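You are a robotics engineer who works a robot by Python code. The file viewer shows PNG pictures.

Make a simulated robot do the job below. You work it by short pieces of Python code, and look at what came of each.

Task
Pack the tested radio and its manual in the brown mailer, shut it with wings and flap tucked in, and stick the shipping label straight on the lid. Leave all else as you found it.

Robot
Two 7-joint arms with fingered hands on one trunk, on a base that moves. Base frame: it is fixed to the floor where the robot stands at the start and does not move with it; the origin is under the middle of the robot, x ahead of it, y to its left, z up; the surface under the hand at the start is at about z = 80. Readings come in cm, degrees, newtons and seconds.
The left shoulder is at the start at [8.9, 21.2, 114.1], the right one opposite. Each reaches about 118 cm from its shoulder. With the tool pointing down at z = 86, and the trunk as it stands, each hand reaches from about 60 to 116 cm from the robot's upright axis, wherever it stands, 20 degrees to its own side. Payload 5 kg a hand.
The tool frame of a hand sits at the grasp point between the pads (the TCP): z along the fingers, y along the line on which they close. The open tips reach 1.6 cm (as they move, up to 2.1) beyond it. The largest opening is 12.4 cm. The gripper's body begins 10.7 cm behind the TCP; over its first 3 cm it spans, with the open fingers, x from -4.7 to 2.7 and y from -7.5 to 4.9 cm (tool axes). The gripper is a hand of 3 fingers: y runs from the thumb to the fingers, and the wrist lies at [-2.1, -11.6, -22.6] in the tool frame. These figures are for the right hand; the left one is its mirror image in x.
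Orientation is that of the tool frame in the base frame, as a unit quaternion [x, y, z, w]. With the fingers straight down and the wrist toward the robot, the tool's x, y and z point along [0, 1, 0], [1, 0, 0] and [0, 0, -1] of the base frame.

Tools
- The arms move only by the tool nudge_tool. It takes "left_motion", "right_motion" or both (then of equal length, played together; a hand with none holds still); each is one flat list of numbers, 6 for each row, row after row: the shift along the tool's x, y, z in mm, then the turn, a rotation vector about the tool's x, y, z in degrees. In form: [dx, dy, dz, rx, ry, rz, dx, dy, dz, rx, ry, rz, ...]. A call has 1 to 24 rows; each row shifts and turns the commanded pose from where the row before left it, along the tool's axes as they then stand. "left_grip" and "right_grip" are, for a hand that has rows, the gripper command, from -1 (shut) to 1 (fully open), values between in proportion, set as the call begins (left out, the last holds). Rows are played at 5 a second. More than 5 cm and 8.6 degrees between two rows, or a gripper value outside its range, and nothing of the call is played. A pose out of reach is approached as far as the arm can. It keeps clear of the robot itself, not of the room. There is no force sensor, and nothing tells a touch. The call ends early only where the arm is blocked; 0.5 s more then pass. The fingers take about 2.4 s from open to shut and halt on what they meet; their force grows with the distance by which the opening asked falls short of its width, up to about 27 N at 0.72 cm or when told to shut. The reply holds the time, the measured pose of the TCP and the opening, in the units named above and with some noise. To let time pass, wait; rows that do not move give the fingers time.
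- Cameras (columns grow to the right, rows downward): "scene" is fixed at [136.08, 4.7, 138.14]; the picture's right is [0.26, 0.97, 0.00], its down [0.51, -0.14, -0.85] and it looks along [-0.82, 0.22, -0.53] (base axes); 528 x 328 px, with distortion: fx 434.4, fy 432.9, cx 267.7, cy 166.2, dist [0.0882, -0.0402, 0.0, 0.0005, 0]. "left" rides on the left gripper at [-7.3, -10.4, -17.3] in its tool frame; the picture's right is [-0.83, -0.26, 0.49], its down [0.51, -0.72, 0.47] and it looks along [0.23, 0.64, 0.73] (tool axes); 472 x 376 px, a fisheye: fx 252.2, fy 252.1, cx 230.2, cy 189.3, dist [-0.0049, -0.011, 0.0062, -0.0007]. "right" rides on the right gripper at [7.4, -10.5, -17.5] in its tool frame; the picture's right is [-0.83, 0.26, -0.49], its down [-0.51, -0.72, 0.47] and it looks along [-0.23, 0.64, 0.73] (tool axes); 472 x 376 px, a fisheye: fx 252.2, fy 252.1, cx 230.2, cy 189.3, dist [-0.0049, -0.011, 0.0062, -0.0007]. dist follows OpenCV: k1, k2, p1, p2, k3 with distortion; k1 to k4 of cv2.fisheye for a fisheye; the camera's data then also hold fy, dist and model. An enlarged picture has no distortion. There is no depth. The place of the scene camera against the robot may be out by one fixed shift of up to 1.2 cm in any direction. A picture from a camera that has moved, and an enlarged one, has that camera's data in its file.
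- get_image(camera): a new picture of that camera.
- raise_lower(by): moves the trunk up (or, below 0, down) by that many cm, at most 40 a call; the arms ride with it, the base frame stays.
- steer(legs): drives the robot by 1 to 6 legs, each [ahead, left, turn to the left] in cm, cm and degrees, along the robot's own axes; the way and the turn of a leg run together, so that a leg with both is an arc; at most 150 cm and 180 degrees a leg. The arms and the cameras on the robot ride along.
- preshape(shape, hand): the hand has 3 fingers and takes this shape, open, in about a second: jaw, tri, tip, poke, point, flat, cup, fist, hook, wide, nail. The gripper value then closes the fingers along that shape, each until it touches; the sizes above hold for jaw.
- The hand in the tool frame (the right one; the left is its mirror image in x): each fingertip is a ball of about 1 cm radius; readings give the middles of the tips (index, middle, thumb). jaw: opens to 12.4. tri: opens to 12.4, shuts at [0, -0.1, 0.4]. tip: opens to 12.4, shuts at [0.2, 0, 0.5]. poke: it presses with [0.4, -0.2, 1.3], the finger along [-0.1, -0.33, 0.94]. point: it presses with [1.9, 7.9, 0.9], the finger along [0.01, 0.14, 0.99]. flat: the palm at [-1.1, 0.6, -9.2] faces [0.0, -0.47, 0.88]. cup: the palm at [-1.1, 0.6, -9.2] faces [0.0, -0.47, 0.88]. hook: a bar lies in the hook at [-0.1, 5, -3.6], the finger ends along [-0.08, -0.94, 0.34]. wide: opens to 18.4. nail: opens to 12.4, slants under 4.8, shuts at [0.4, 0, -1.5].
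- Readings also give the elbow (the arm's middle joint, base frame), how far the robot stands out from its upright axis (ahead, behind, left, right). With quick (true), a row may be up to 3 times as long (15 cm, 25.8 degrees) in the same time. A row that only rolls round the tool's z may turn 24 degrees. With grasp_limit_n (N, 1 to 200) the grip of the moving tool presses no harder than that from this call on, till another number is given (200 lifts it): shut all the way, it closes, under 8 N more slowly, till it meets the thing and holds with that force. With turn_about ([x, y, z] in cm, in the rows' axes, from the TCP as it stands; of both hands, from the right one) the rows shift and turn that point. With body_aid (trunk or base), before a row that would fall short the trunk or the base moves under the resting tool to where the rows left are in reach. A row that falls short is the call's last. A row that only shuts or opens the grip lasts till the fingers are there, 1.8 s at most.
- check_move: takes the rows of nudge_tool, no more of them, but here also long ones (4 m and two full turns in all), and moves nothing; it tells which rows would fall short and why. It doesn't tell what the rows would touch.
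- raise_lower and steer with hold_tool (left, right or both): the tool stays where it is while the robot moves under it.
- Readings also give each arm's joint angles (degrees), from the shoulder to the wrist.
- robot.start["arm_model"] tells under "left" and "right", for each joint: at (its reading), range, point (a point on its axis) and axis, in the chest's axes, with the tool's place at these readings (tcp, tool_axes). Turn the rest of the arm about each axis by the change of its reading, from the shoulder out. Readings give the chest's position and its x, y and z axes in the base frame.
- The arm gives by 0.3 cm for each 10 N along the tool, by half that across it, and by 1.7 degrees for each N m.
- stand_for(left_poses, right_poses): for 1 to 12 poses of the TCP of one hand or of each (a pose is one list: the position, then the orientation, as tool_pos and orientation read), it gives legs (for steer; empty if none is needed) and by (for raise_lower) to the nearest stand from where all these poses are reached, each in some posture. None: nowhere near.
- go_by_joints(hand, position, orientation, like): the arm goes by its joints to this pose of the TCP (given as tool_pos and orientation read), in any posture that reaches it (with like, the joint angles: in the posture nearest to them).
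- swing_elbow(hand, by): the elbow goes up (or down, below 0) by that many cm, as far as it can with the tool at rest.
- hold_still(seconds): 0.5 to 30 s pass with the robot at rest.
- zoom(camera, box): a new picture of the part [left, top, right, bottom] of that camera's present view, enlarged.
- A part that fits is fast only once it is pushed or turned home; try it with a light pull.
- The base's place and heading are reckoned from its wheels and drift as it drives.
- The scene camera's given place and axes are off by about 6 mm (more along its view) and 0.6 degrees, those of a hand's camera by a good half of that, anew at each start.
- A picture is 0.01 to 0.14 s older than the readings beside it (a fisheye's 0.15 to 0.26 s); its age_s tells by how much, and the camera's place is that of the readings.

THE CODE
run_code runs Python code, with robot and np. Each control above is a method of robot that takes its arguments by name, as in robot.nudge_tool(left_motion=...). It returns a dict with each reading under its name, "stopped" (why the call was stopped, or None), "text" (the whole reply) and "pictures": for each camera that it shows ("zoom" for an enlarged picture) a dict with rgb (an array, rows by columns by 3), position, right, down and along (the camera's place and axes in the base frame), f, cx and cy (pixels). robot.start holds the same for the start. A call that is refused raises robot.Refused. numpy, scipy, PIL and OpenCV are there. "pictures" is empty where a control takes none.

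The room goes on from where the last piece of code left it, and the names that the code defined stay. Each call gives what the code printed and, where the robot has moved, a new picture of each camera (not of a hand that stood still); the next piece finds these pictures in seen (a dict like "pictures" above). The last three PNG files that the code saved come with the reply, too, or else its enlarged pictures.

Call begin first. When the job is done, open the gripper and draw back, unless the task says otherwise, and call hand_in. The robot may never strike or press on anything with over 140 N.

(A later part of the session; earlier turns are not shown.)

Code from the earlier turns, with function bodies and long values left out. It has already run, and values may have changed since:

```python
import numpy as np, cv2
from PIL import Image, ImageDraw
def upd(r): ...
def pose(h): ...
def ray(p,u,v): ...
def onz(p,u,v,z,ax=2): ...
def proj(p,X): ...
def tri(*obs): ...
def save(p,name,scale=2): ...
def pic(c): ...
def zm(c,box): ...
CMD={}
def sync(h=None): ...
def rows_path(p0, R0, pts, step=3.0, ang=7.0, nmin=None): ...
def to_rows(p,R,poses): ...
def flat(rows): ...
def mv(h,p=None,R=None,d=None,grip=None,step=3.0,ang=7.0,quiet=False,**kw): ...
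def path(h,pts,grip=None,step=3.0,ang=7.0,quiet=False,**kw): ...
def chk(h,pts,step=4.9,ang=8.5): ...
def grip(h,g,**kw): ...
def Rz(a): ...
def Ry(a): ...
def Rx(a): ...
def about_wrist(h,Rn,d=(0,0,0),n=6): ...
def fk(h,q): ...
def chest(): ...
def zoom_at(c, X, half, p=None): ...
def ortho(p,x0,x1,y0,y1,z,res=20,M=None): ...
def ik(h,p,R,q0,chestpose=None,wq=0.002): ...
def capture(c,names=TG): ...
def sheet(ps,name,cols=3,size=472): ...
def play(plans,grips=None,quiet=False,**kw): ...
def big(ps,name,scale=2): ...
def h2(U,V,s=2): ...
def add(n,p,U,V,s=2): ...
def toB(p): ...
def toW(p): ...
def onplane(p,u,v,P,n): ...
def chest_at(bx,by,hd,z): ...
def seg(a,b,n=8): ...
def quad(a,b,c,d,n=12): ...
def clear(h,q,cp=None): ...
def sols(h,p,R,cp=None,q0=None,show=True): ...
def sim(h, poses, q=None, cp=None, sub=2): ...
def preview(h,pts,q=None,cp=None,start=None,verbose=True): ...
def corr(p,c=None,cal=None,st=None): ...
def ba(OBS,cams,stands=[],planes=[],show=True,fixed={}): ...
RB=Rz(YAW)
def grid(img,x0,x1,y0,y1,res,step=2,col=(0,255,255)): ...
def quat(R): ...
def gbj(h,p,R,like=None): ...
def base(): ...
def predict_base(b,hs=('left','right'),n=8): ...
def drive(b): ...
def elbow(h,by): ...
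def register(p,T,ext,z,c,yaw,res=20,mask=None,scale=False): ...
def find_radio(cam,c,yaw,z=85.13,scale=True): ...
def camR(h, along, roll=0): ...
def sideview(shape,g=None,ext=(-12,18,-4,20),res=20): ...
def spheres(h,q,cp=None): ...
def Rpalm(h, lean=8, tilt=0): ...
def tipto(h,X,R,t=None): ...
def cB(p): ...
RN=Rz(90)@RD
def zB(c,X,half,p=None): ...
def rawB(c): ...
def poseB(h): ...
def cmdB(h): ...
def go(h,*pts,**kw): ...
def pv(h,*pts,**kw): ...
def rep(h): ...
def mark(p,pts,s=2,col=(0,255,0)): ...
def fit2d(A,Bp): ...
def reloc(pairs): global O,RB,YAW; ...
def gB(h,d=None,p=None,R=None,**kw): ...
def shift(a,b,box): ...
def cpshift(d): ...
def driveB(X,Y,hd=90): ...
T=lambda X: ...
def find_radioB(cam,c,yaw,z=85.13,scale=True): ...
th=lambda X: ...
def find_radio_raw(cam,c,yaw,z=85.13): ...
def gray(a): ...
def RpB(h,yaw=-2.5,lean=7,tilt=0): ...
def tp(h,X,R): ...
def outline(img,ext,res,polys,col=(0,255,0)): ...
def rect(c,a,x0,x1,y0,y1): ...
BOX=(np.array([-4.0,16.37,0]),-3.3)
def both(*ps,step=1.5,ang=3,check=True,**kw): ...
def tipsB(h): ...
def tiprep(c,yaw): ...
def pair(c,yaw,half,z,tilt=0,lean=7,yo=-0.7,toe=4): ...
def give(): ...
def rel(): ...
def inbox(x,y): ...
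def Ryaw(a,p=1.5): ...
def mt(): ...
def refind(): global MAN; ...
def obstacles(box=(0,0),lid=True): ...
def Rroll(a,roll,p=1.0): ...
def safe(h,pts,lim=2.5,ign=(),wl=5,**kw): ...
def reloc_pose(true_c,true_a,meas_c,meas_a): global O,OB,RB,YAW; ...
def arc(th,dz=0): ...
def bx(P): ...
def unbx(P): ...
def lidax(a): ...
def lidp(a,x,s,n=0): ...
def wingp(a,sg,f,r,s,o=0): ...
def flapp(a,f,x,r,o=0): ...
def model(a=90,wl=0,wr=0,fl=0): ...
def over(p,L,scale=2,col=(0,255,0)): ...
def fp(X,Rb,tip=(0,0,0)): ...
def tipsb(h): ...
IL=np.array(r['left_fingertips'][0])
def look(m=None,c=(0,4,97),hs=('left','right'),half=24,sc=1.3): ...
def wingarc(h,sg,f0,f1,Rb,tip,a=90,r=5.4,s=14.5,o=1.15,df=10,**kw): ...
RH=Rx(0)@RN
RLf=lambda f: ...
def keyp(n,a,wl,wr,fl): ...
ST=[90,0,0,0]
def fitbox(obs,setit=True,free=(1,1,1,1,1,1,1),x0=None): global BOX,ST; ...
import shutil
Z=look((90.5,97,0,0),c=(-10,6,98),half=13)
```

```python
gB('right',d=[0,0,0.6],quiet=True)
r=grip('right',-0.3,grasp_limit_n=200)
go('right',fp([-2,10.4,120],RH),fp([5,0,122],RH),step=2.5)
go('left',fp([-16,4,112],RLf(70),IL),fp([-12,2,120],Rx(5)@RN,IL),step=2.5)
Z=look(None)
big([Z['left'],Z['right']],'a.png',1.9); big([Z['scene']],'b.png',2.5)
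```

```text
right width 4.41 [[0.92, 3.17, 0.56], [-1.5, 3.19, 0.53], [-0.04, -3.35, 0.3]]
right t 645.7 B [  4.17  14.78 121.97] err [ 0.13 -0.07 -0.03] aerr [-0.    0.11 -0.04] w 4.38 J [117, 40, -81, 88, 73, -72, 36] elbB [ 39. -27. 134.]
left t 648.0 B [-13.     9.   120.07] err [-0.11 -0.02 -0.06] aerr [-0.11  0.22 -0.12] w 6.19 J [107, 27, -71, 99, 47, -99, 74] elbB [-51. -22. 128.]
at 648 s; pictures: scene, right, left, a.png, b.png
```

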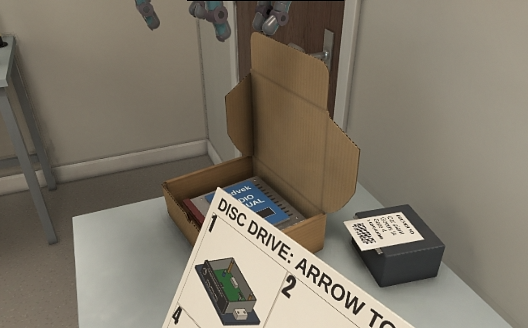

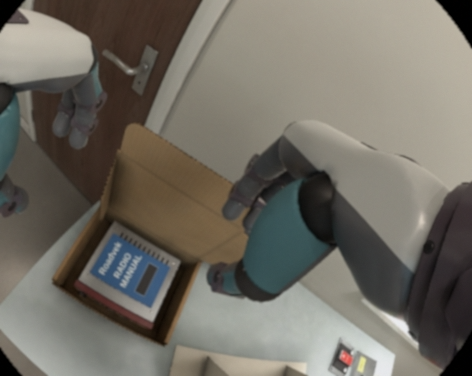

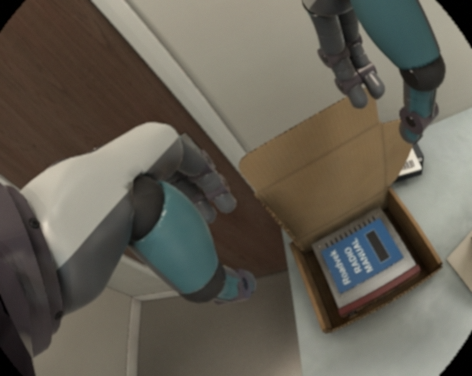

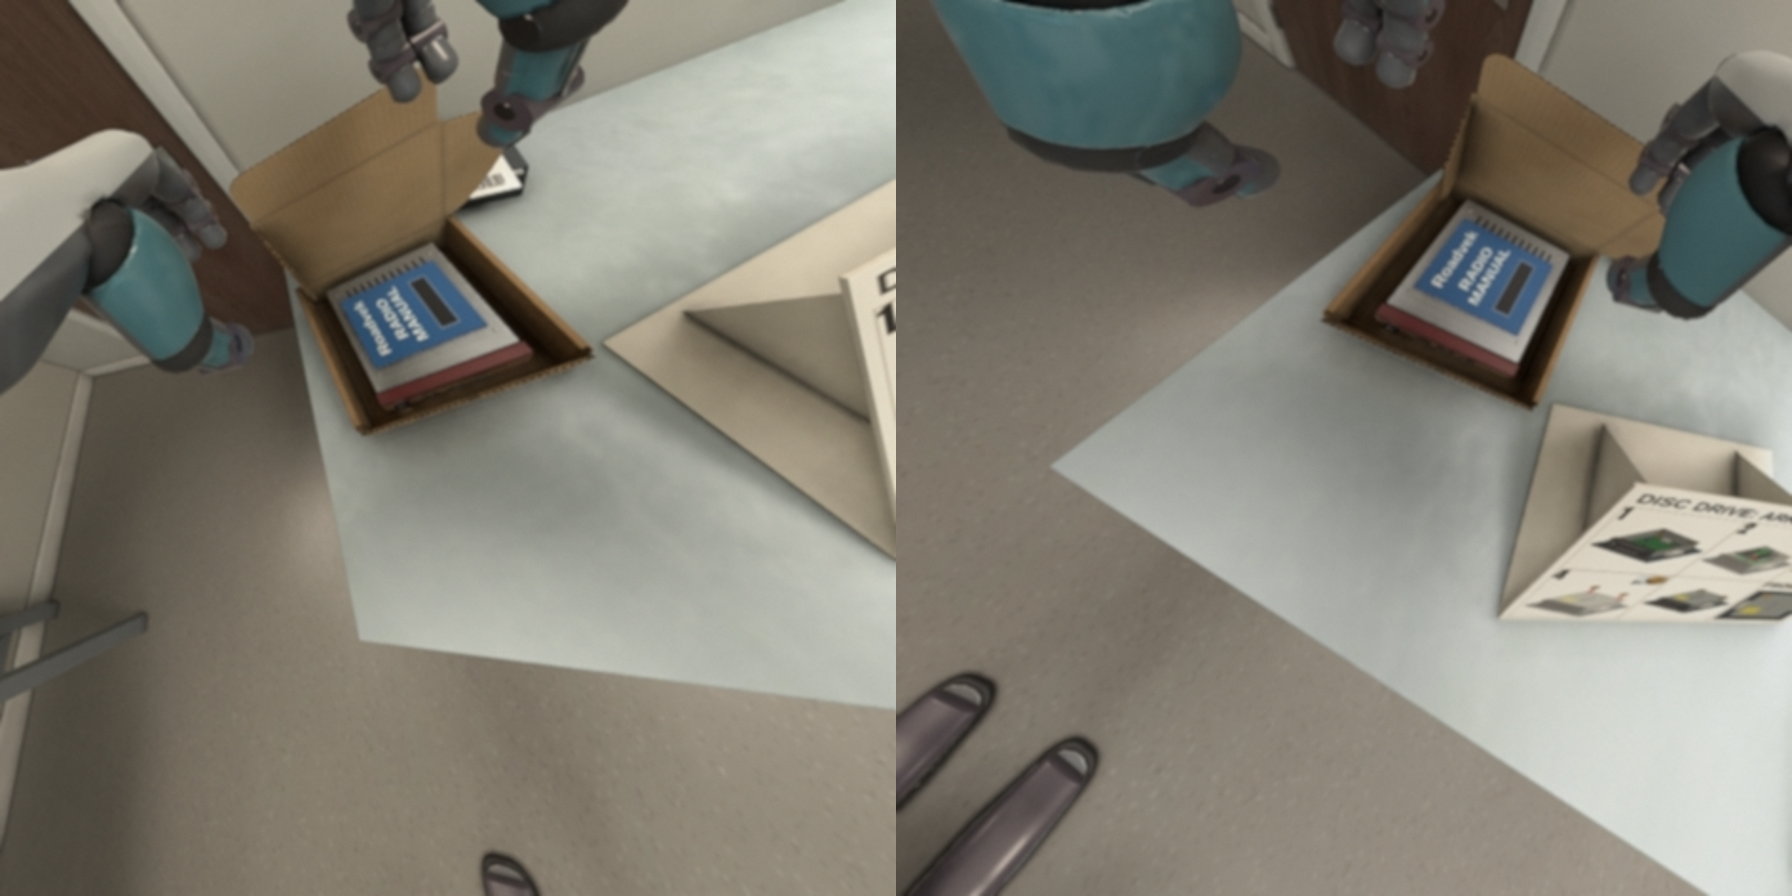

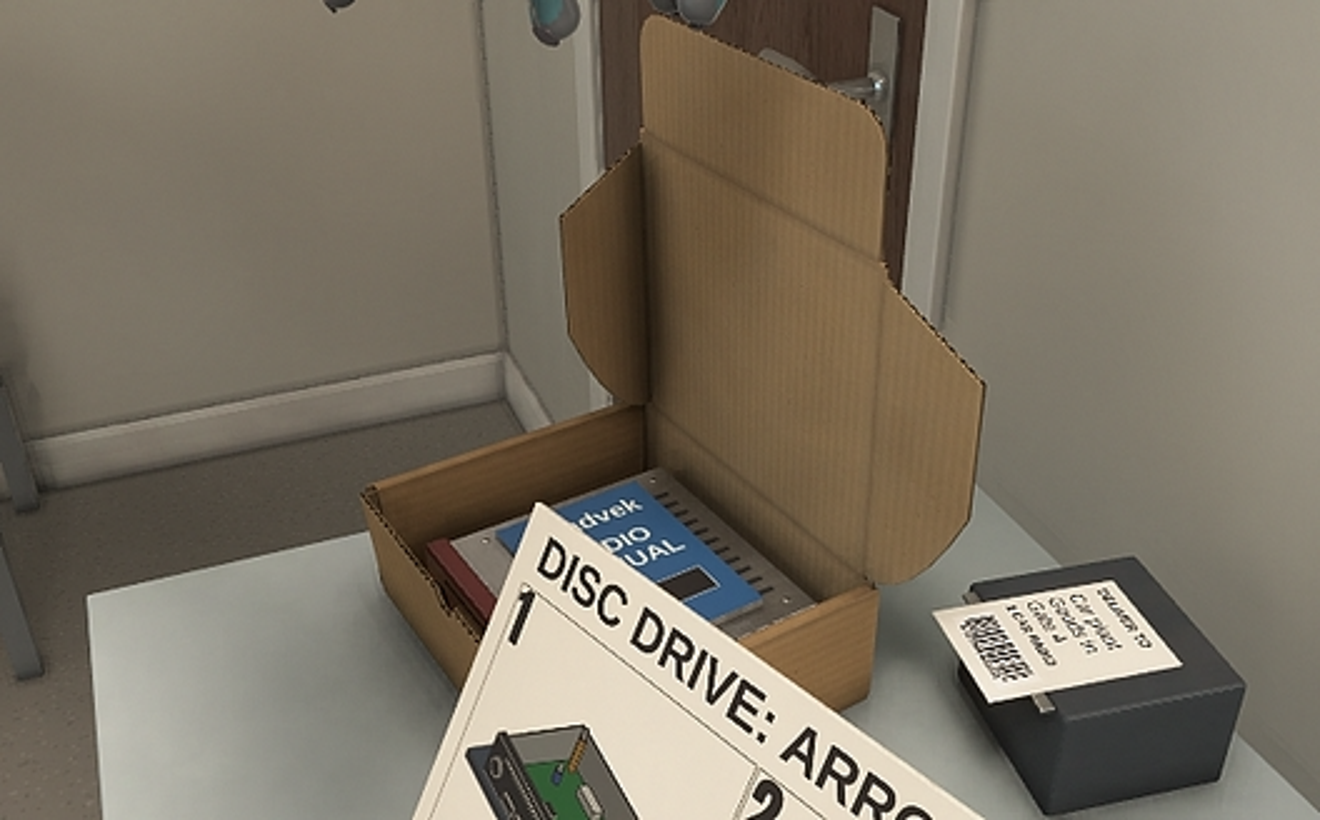

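```python
fitbox([(Z['left'],1.9,dict(FR=(592,349),FL=(360,431),BL=(298,288),BR=(450,213))),
        (Z['right'],1.9,dict(FL=(428,313),FR=(640,403),BR=(702,258),CL=(582,94))),
        (Z['scene'],2.5,dict(WL=(560,217),WL2=(567,335),WR=(986,383),WR2=(971,515),CL=(643,128),CR=(884,263),BR=(878,588),FL=(368,487),BRb=(868,702)))],x0=[-1,14.5,10,90,100,0,0])
Z=look(ST,half=20)
```

```text
fit [ -1.09  14.62  10.69  90.09 108.45  -4.04   0.  ] res [ 0.6 -0.2 -0.4 -0.5  0.1  0.4  1.3  0.4  0.3 -0.1  0.7  0.2  0.4 -0.2
 -0.5 -0.   0.1 -0.3  0.1 -0.2 -0.  -0.4 -0.2 -0.1 -0.2 -0.2 -0.  -0.2
 -0.4  0.   0.1 -0.2 -0.4 -0.2]
at 648 s; pictures: a.png, b.png
```

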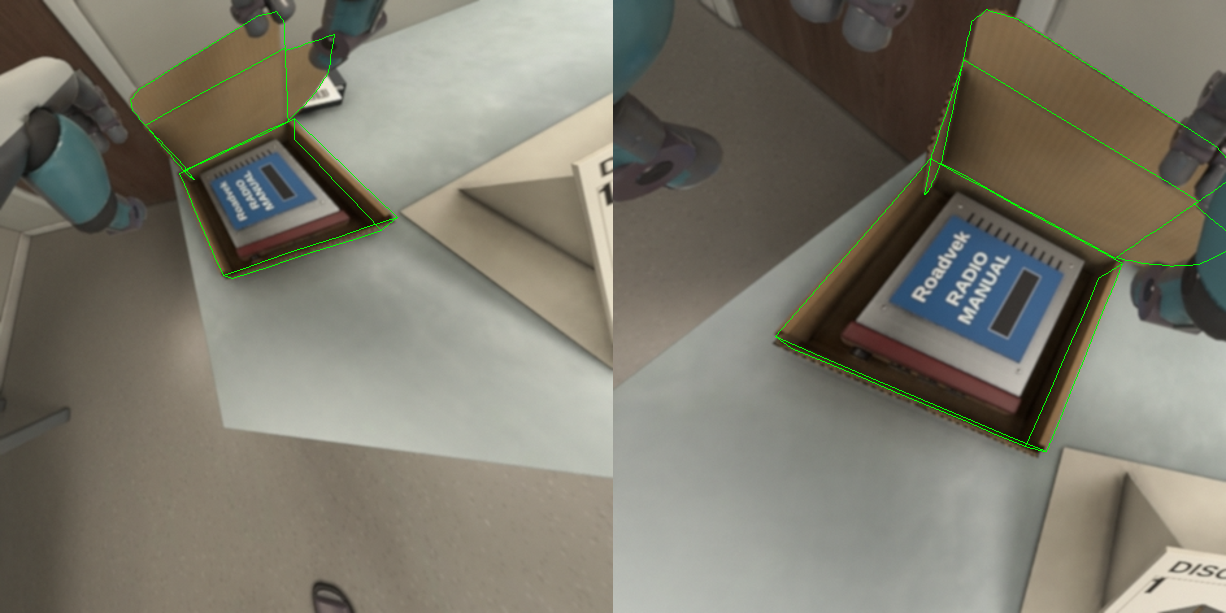

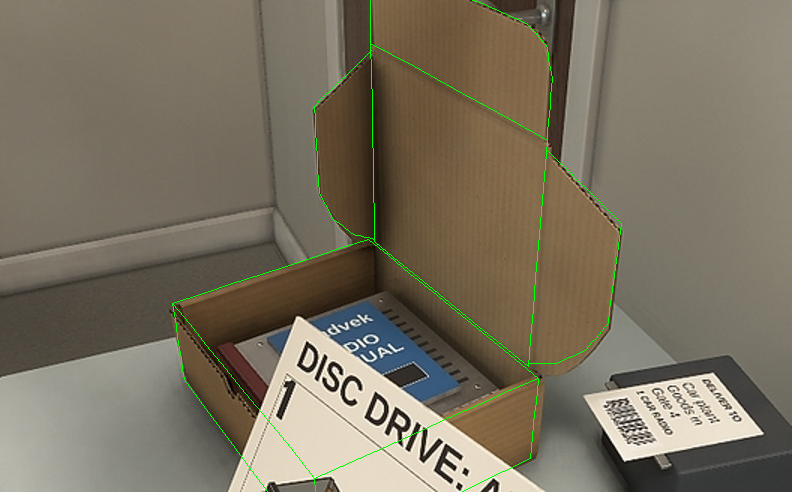

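```python
BOX=(np.array([-1.1,14.55,0]),10.7); ST=[90,104,0,0]
OB=obstacles(BOX[0][:2],lid=False)
IR=np.array([0.8,3.92,0.47])
for yw,pm in [(25,25),(15,25),(15,20),(10,20)]:
    RRf=lambda f: Rz(yw)@Rx(np.interp(f,[40,140],[5,pm]))@RN
    pts=[fp([17.2,12.3,120],RRf(0),IR)]+[fp(wingp(90,1,f,5.8,14.5,1.15),RRf(f),IR) for f in range(-10,160,20)]
    print(yw,pm); pv('right',*pts)
pv('left',fp([2,10.2,120],RH),fp([2,10.2,108],RH))
```

```text
25 25
end q [ 90.  49. -74.  86.  77. -27.  -0.] elb [123. -25. 119.] maxerr 0.03 {'sign': (5.6, 'hand'), 'handle': (54.1, 'hand'), 'sill': (48.1, 'hand'), 'fixture': (36.7, 'elb'), 'wall': (20.4, 'hand'), 'table': (28.5, 'fore')}
15 25
end q [ 90.  49. -76.  92.  50. -31.  31.] elb [123. -25. 119.] maxerr 0.03 {'sign': (5.5, 'hand'), 'handle': (53.6, 'hand'), 'sill': (49.7, 'hand'), 'fixture': (36.9, 'elb'), 'wall': (20.9, 'hand'), 'table': (28.6, 'fore')}
15 20
end q [ 94.  48. -78.  90.  56. -36.  27.] elb [122. -24. 121.] maxerr 0.03 {'sign': (6.9, 'hand'), 'handle': (53.0, 'hand'), 'sill': (49.7, 'hand'), 'fixture': (37.7, 'elb'), 'wall': (20.9, 'hand'), 'table': (29.4, 'hand')}
10 20
end q [ 94.  48. -79.  93.  47. -39.  38.] elb [122. -24. 121.] maxerr 0.02 {'sign': (7.1, 'hand'), 'handle': (52.8, 'hand'), 'sill': (50.1, 'hand'), 'fixture': (37.8, 'elb'), 'wall': (21.1, 'hand'), 'table': (29.4, 'hand')}
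end q [104.   4. -76.  56.  44. -79.  61.] elb [ 45. -21. 126.] maxerr 0.02 {'sign': (21.6, 'cam'), 'handle': (42.1, 'hand'), 'sill': (65.5, 'cam'), 'fixture': (67.6, 'cam'), 'wall': (21.6, 'hand'), 'table': (35.1, 'hand')}
at 648 s; pictures: none, as the robot has not moved
```

```python
RRf=lambda f: Rz(20)@Rx(np.interp(f,[40,140],[5,22]))@RN
go('right',fp([17.3,12.6,121],RRf(0),IR),grip=0.0)
go('right',fp([17.3,12.6,103.5],RRf(0),IR),step=2)
go('left',fp([1.5,10.2,121],RH),grip=-0.3)
go('left',fp([1.5,10.2,108.0],RH),step=1.5)
Z=look(ST,half=20); print(tipsb('left'),tipsb('right'))
```

```text
right t 649.7 B [ 16.45  27.34 121.17] err [0.18 0.18 0.04] aerr [ 0.03 -0.19 -0.02] w 6.05 J [113, 36, -75, 56, 91, -63, -13] elbB [ 35. -25. 133.]
right t 651.8 B [ 16.36  27.26 103.75] err [0.1  0.1  0.12] aerr [ 0.05 -0.3  -0.13] w 6.05 J [101, 37, -76, 58, 88, -52, -14] elbB [ 36. -26. 124.]
left t 654.3 B [ -1.35  24.87 120.88] err [ 0.17  0.02 -0.12] aerr [ 0.34  0.24 -0.19] w 4.25 J [112, 3, -71, 53, 48, -85, 56] elbB [-31. -18. 132.]
left t 657.3 B [ -1.71  24.65 107.95] err [-0.19 -0.2  -0.05] aerr [ 0.34  0.24 -0.19] w 4.25 J [104, 5, -75, 57, 44, -80, 62] elbB [-33. -18. 126.]
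[[  2.2   13.17 107.43]
 [ -0.2   13.15 107.53]
 [  1.36   6.7  107.51]] [[ 17.41  12.66 103.51]
 [ 19.67  13.63 103.53]
 [ 20.98   5.25 103.  ]]
at 657 s; pictures: scene, right, left, a.png, b.png
```

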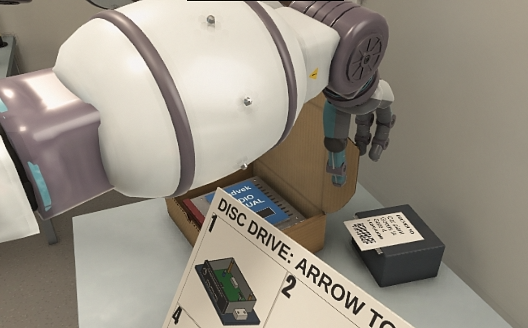

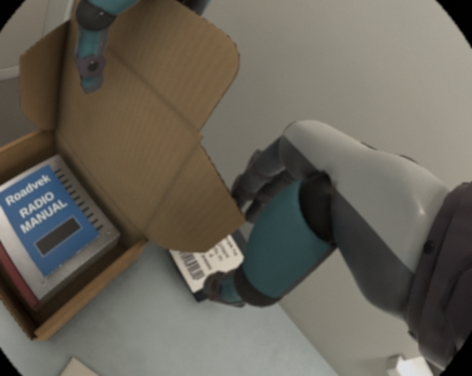

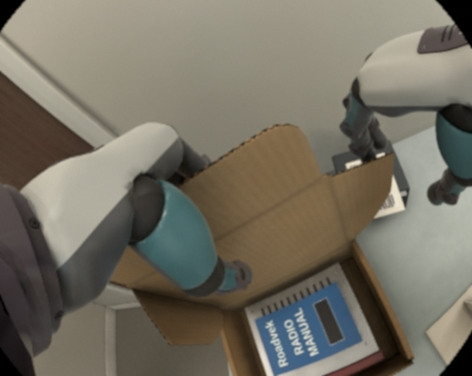

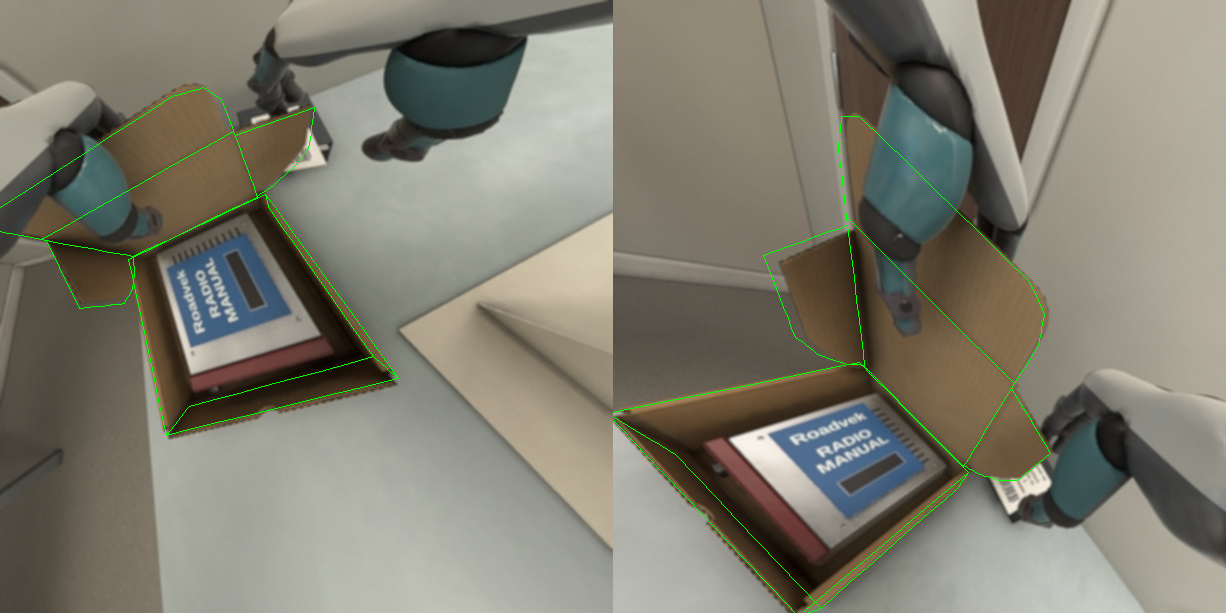

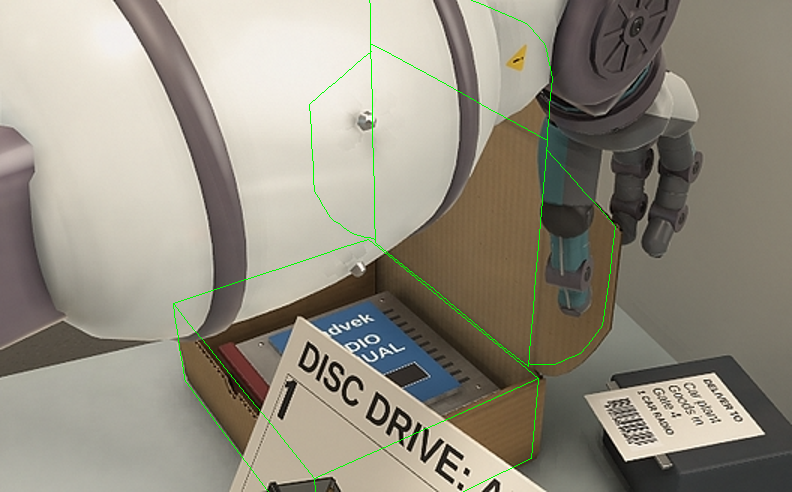

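```python
r=grip('left',-1,grasp_limit_n=18)
gB('left',d=[0,0,-0.6],step=0.25)
wingarc('right',1,-10,60,RRf,IR,a=90,r=5.8,df=6)
rep('left')
wingarc('right',1,60,148,RRf,IR,a=90,r=5.8,df=6)
upd(robot.hold_still(seconds=1.0)); print(tipsb('right'))
Z1=look((90,108,148,0),half=20); shutil.copy('a.png','c.png')
wingarc('right',1,148,70,RRf,IR,a=90,r=5.8,df=8)
upd(robot.hold_still(seconds=1.0))
Z=look((90,108,97,0),half=18)
```

```text
left width 0.0 [[-0.92, 0.95, 0.52], [1.47, 1.06, 0.62], [0.0, -0.87, 0.4]]
left t 660.2 B [ -1.63  24.64 107.96] err [-0.11 -0.21  0.56] aerr [ 0.45  0.24 -0.31] w 0.0 J [104, 5, -75, 57, 43, -79, 61] elbB [-33. -18. 125.]
right t 663.0 B [ 15.6   19.77 103.59] err [-0.15 -0.12  0.2 ] aerr [-0.22 -0.1  -0.4 ] w 6.17 J [98, 48, -77, 78, 82, -47, -2] elbB [ 43. -32. 123.]
left t 663.0 B [ -1.41  24.7  107.87] err [ 0.11 -0.15  0.47] aerr [ 0.46  0.12 -0.31] w 0.0 J [104, 5, -75, 57, 43, -80, 61] elbB [-33. -18. 125.]
right t 666.5 B [  8.17  18.64 102.83] err [ 0.63 -0.23  0.36] aerr [ 0.5   0.51 -0.55] w 5.98 J [92, 49, -76, 90, 64, -31, 16] elbB [ 44. -34. 120.]
[[  7.71   5.76 103.82]
 [  9.92   6.67 103.82]
 [ 11.    -1.19 100.81]]
right t 670.6 B [ 15.21  19.   103.42] err [ 0.16 -0.14  0.14] aerr [0.02 0.03 0.15] w 6.26 J [98, 49, -78, 81, 82, -44, -1] elbB [ 44. -33. 123.]
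at 672 s; pictures: scene, right, left, c.png, a.png, b.png
```

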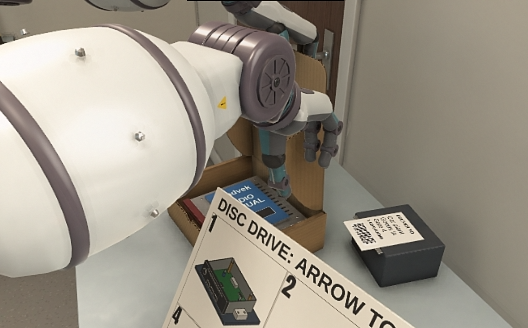

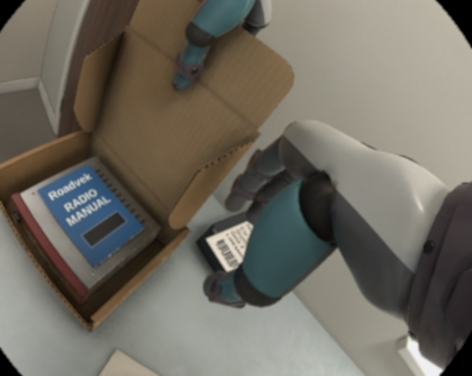

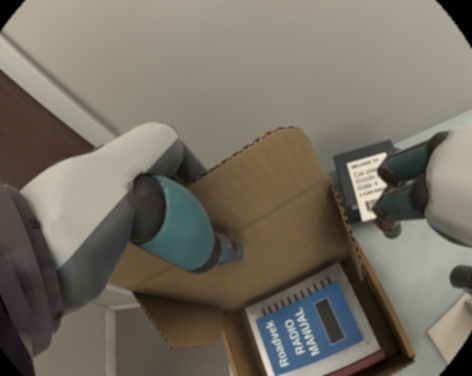

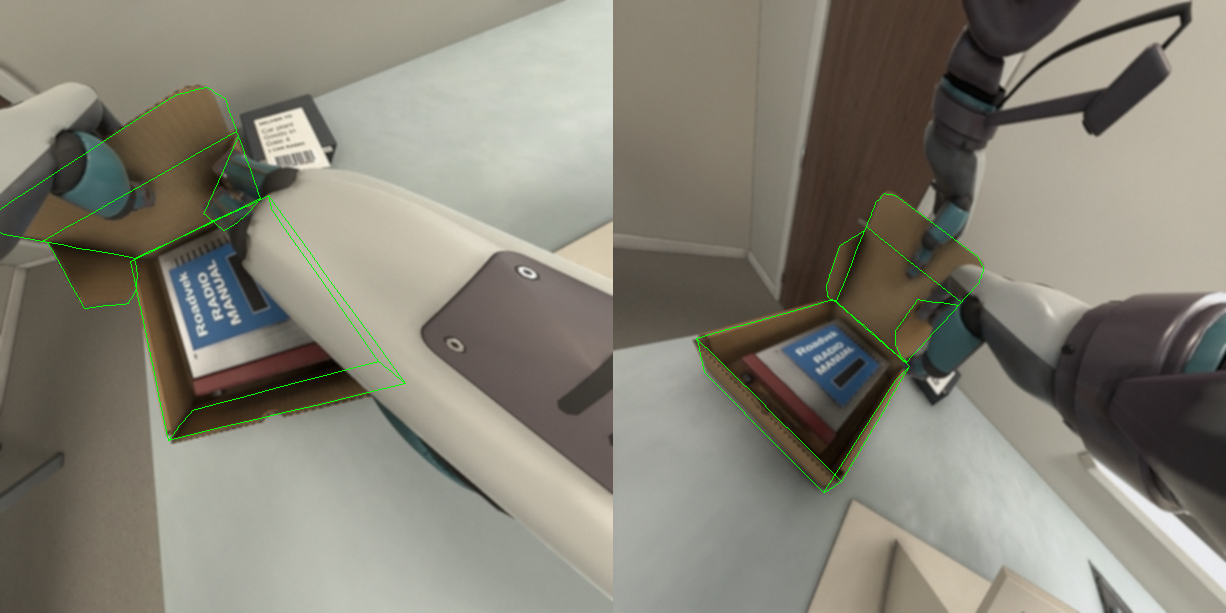

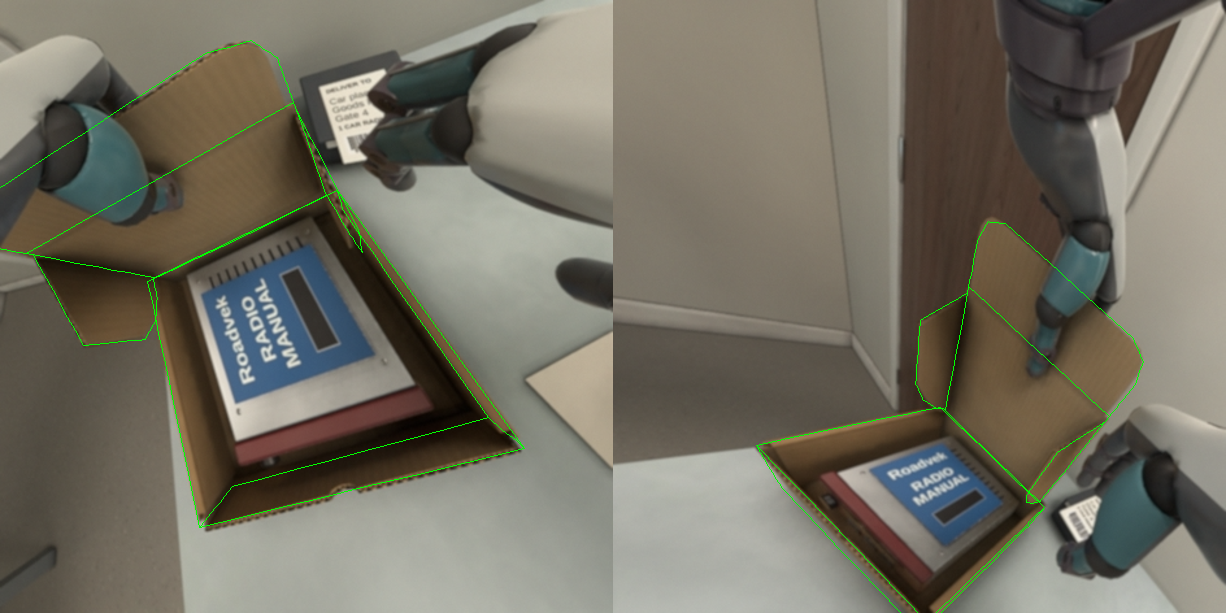

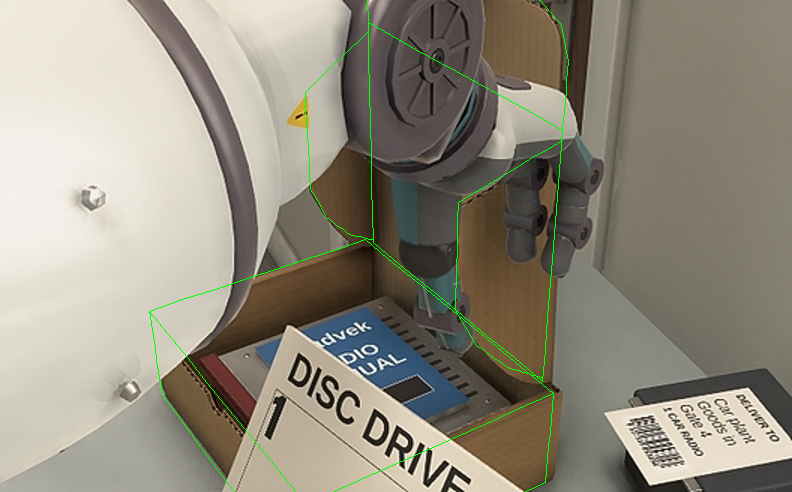

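```python
go('right',fp([14,3,112],RRf(70),IR),fp([11,-3,108],RH),step=2.5)
print(unbx(poseB('right')[0]))
zr=zB('right',bx([0,-3,86]),18); zl=zB('left',bx([0,-1,86]),18)
print(unbx(zr['position']),unbx(zl['position']))
def MBx(): return (np.array([BOX[0][0],BOX[0][1],0]),Rz(BOX[1]))
ims=[grid(ortho(z,-15,15,-13,12,zz,30,MBx()),-15,15,-13,12,30) for z,zz in [(zr,85.45),(zr,88.7)]]
big(ims,'a.png',1)
ims=[grid(ortho(z,-15,15,-13,12,zz,30,MBx()),-15,15,-13,12,30) for z,zz in [(zl,85.45),(zl,88.7)]]
big(ims,'b.png',1)
```

```text
right t 673.6 B [ 10.29  13.7  108.15] err [0.02 0.06 0.15] aerr [ 0.11  0.   -0.42] w 6.26 J [106, 47, -82, 93, 64, -64, 39] elbB [ 43. -31. 128.]
[ 11.03  -2.95 108.15]
[  3.66 -13.48 125.69] [  8.72  -0.95 125.89]
at 674 s; pictures: scene, right, a.png, b.png
```

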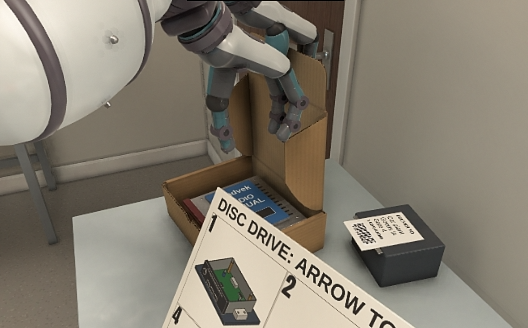

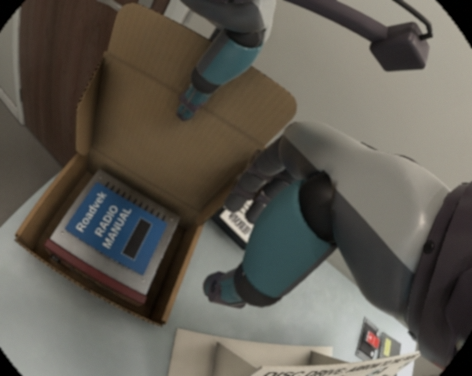

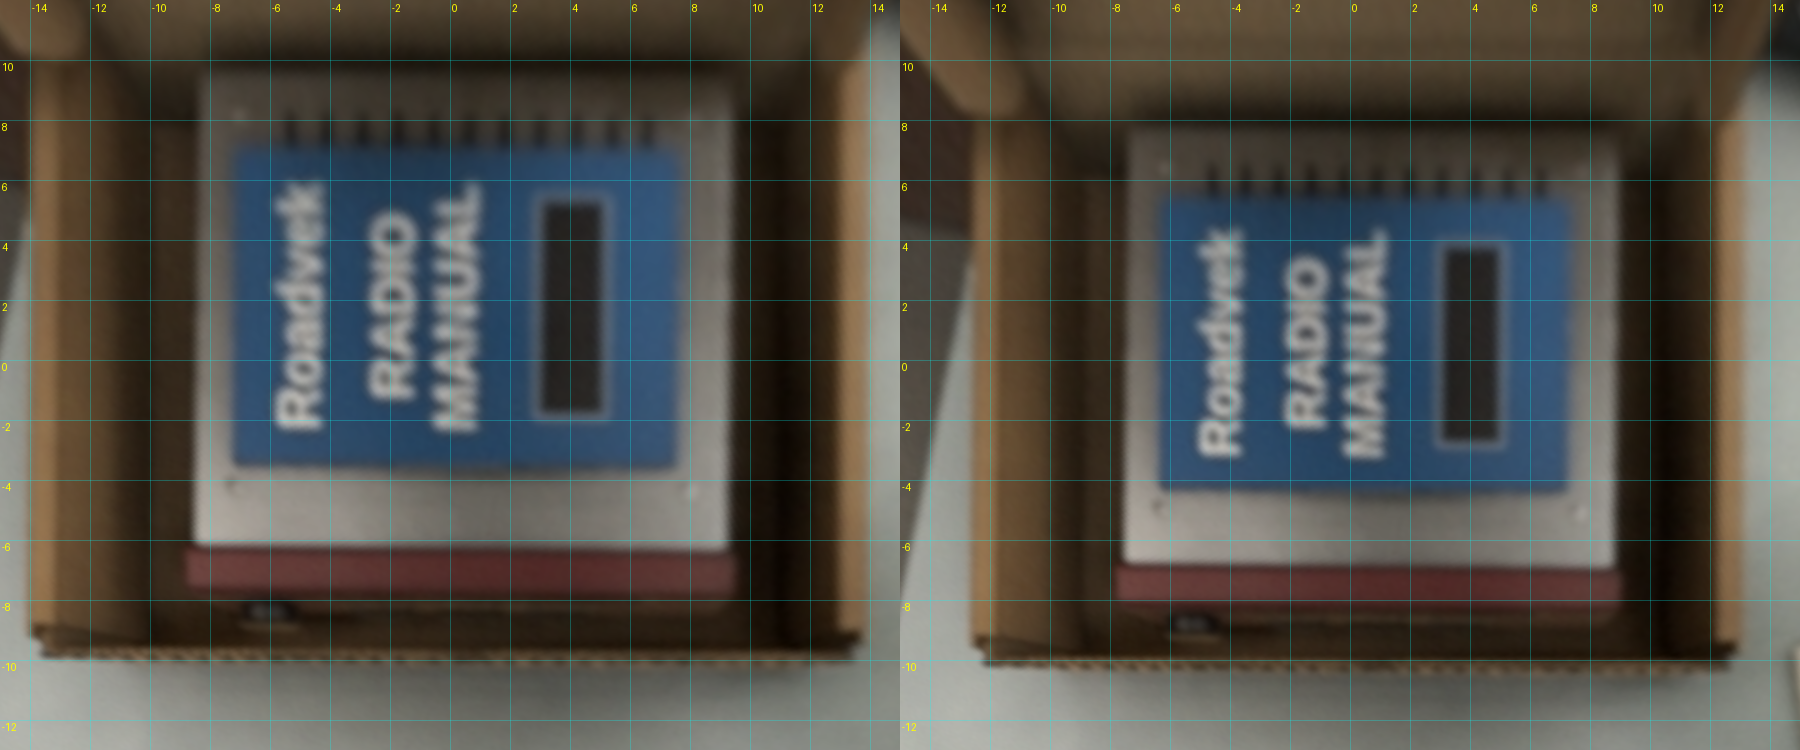

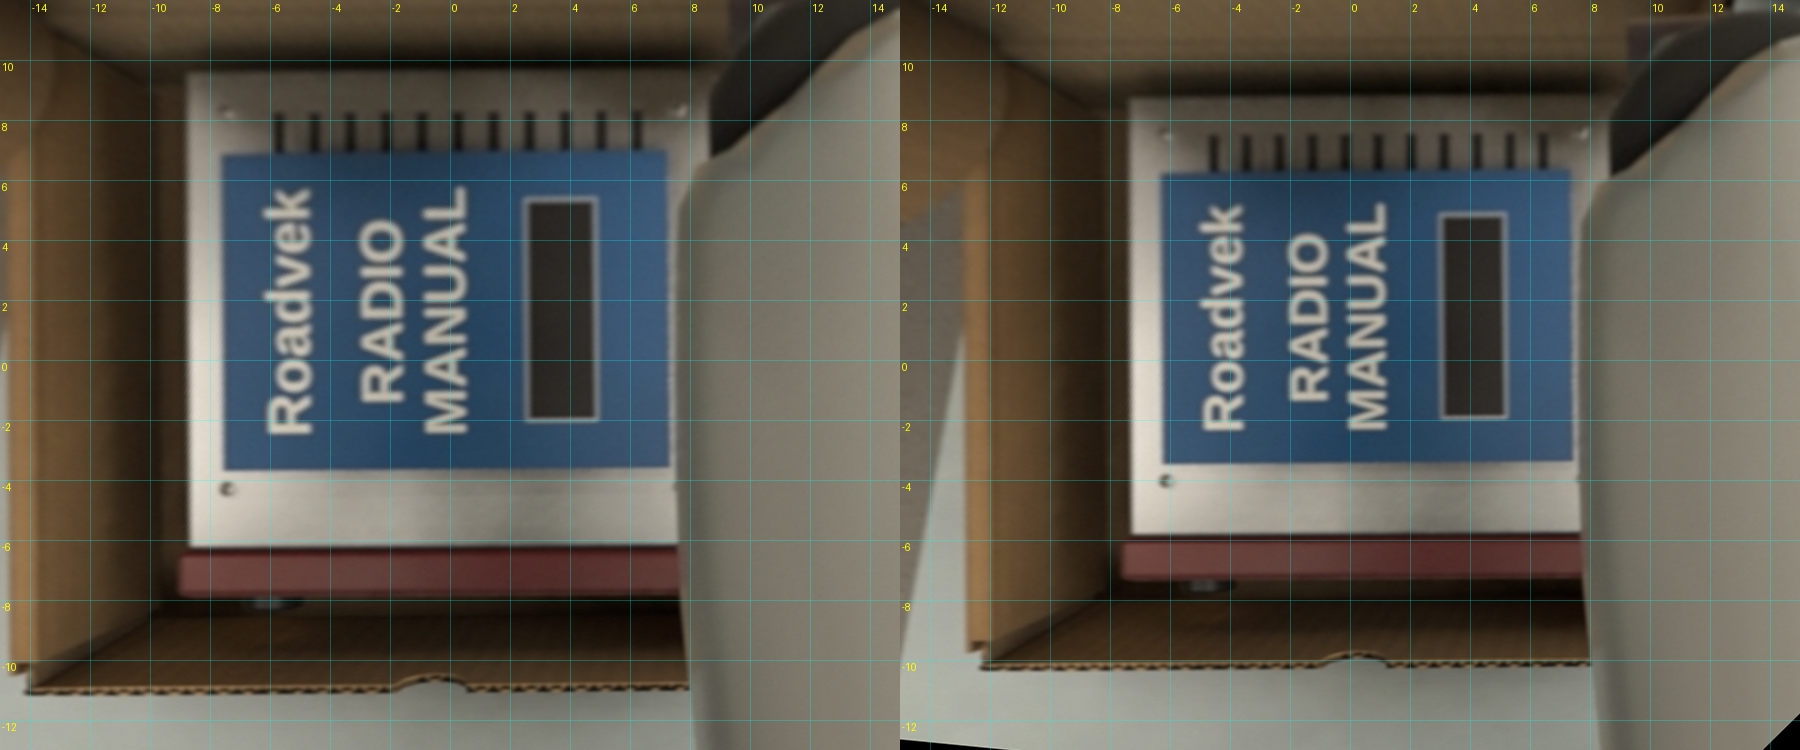

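```python
TR_=np.array([0,-4.03,0.32])
RW=Rx(20)@RN
go('right',fp([4.5,-12.8,96],RW,TR_),fp([4.5,-12.8,87.7],RW,TR_),step=2,ign=('table',))
print(tipsb('right'))
def frontview(name='a.png',hs=('left',)):
    ims=[]
    for h in hs:
        z=zB(h,bx([0,-8,87]),16); ims.append(grid(ortho(z,-15,15,-13,-5,88.7,50,MBx()),-15,15,-13,-5,50,step=1))
    return np.concatenate(ims,0)
i0=frontview()
go('right',fp([4.5,-11.2,87.7],RW,TR_),step=0.4,ign=('table',))
go('right',fp([4.5,-10.4,87.7],RW,TR_),step=0.2,ign=('table',)); print(tipsb('right'))
i1=frontview()
go('right',fp([4.5,-12.5,87.7],RW,TR_),step=0.5,ign=('table',))
i2=frontview()
Image.fromarray(np.concatenate([i0,i1,i2],0)).save('a.png')
```

```text
right t 676.4 B [ 5.1   6.51 89.23] err [ 0.08  0.09 -0.15] aerr [-0.02  0.01 -0.24] w 6.24 J [82, 52, -84, 109, 14, -49, 73] elbB [ 46. -37. 115.]
[[  3.74  -5.05  90.2 ]
 [  6.21  -5.01  90.12]
 [  4.61 -12.91  87.45]]
right t 677.6 B [ 4.7   8.15 89.4 ] err [-0.02  0.15  0.02] aerr [-0.02  0.01 -0.24] w 6.24 J [83, 50, -83, 107, 15, -49, 72] elbB [ 45. -36. 115.]
right t 678.8 B [ 4.67  8.64 89.29] err [ 0.1  -0.14 -0.09] aerr [-0.13 -0.13 -0.15] w 6.42 J [84, 50, -84, 106, 16, -48, 72] elbB [ 44. -36. 115.]
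[[  3.71  -2.87  90.24]
 [  6.18  -2.83  90.17]
 [  4.56 -11.02  87.4 ]]
right t 680.1 B [ 5.22  6.79 89.39] err [0.26 0.08 0.01] aerr [ 0.09  0.01 -0.25] w 6.14 J [82, 52, -84, 108, 14, -49, 73] elbB [ 45. -37. 115.]
at 680 s; pictures: scene, right, a.png
```

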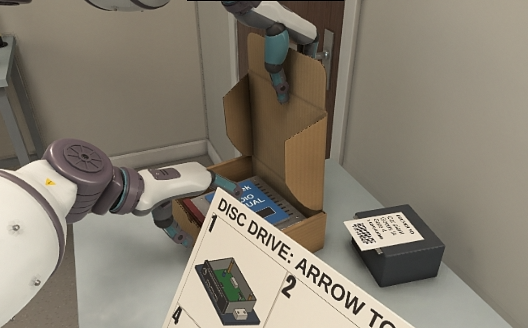

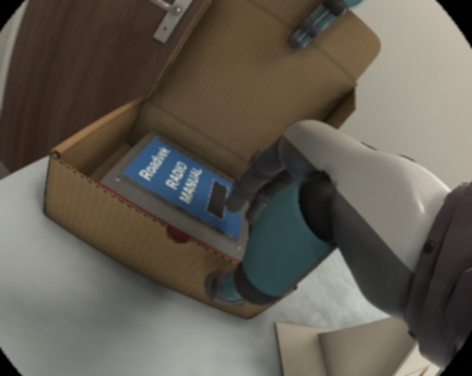

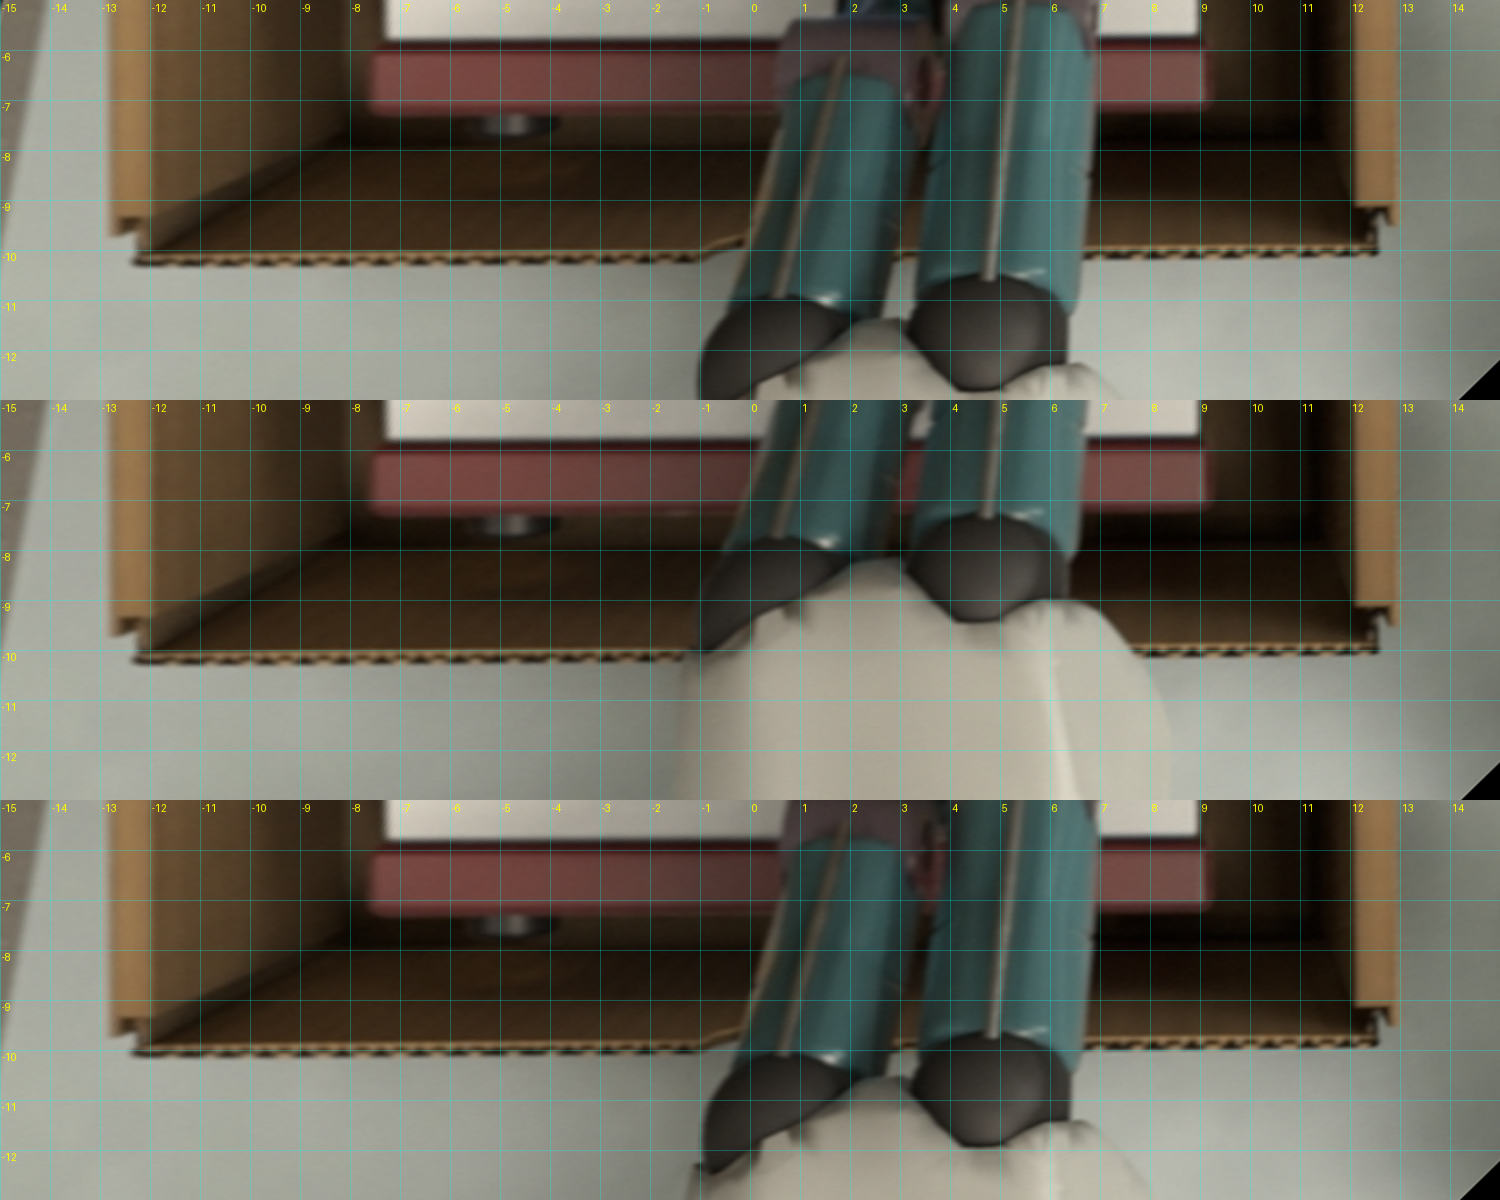

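```python
BOX=(bx([0.03,0.35,0]),10.9)
RU=Rz(15)@Rx(28)@RN
go('right',fp([4.5,-13,98],RW,TR_),step=2,ign=('table',))
pts=[fp([-3,-3,101],RU,IR),fp(wingp(90,-1,125,5.8,13,-1.15),RU,IR)]
pv('right',*pts,fp(wingp(90,-1,55,5.8,13,-1.15),RU,IR))
rows=flat(to_rows(*CMD['right'],[(toW(p),RB@R) for p,R in pts+[fp(wingp(90,-1,55,5.8,13,-1.15),RU,IR)]]))
print(robot.check_move(right_motion=rows)['text'])
```

```text
right t 681.7 B [ 5.02  6.61 99.76] err [-0.02  0.01  0.08] aerr [ 0.22 -0.05 -0.1 ] w 6.17 J [91, 54, -82, 114, 25, -54, 67] elbB [ 47. -37. 120.]
end q [ 92.  36. -83. 100.  21. -42.  62.] elb [113. -20. 117.] maxerr 0.02 {'sign': (9.4, 'fore'), 'handle': (42.4, 'hand'), 'sill': (67.1, 'fore'), 'fixture': (36.7, 'elb'), 'wall': (35.0, 'hand'), 'table': (25.7, 'fore')}
every row is in reach
right fingertips at the last pose, as now bent (base frame): [[56.1, 16.3, 102.1], [58.2, 17.7, 102.1], [61.0, 10.8, 98.3]]
at 682 s; pictures: scene, right
```

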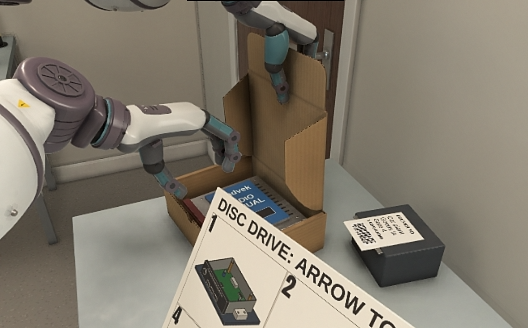

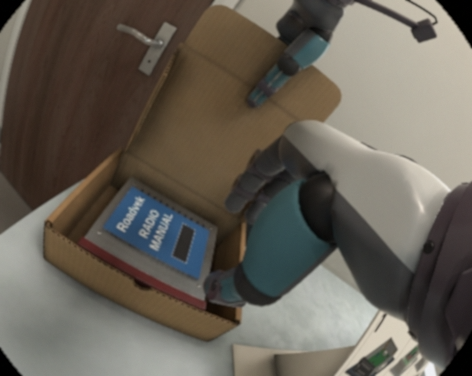

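```python
go('right',*pts,step=2)
wingarc('right',-1,125,60,RU,IR,r=5.8,s=13,o=-1.15,df=6)
Z1=look((90,60,101,0),half=18); shutil.copy('a.png','c.png')
wingarc('right',-1,60,125,RU,IR,r=5.8,s=13,o=-1.15,df=8)
go('right',fp([-3,-3,101],RU,IR),step=2)
upd(robot.hold_still(seconds=0.5))
Z=look((90,100,101,0),half=16)
```

```text
right t 683.9 B [ -7.07  16.47 100.61] err [0.   0.11 0.04] aerr [ 0.02 -0.2  -0.15] w 6.17 J [94, 40, -85, 96, 25, -36, 59] elbB [ 38. -29. 119.]
right t 686.5 B [-12.73  13.72 100.88] err [0.13 0.01 0.31] aerr [ 0.09  0.06 -0.21] w 6.15 J [92, 36, -83, 100, 21, -42, 62] elbB [ 36. -27. 117.]
right t 688.8 B [ -6.99  16.43 100.55] err [ 0.09  0.07 -0.02] aerr [ 0.14 -0.07 -0.1 ] w 6.15 J [93, 40, -84, 97, 25, -36, 58] elbB [ 38. -29. 119.]
right t 690.3 B [-1.16  8.45 99.59] err [0.03 0.02 0.02] aerr [ 0.14 -0.07 -0.1 ] w 6.15 J [90, 51, -83, 110, 20, -37, 62] elbB [ 45. -36. 119.]
at 691 s; pictures: scene, right, c.png, a.png, b.png
```

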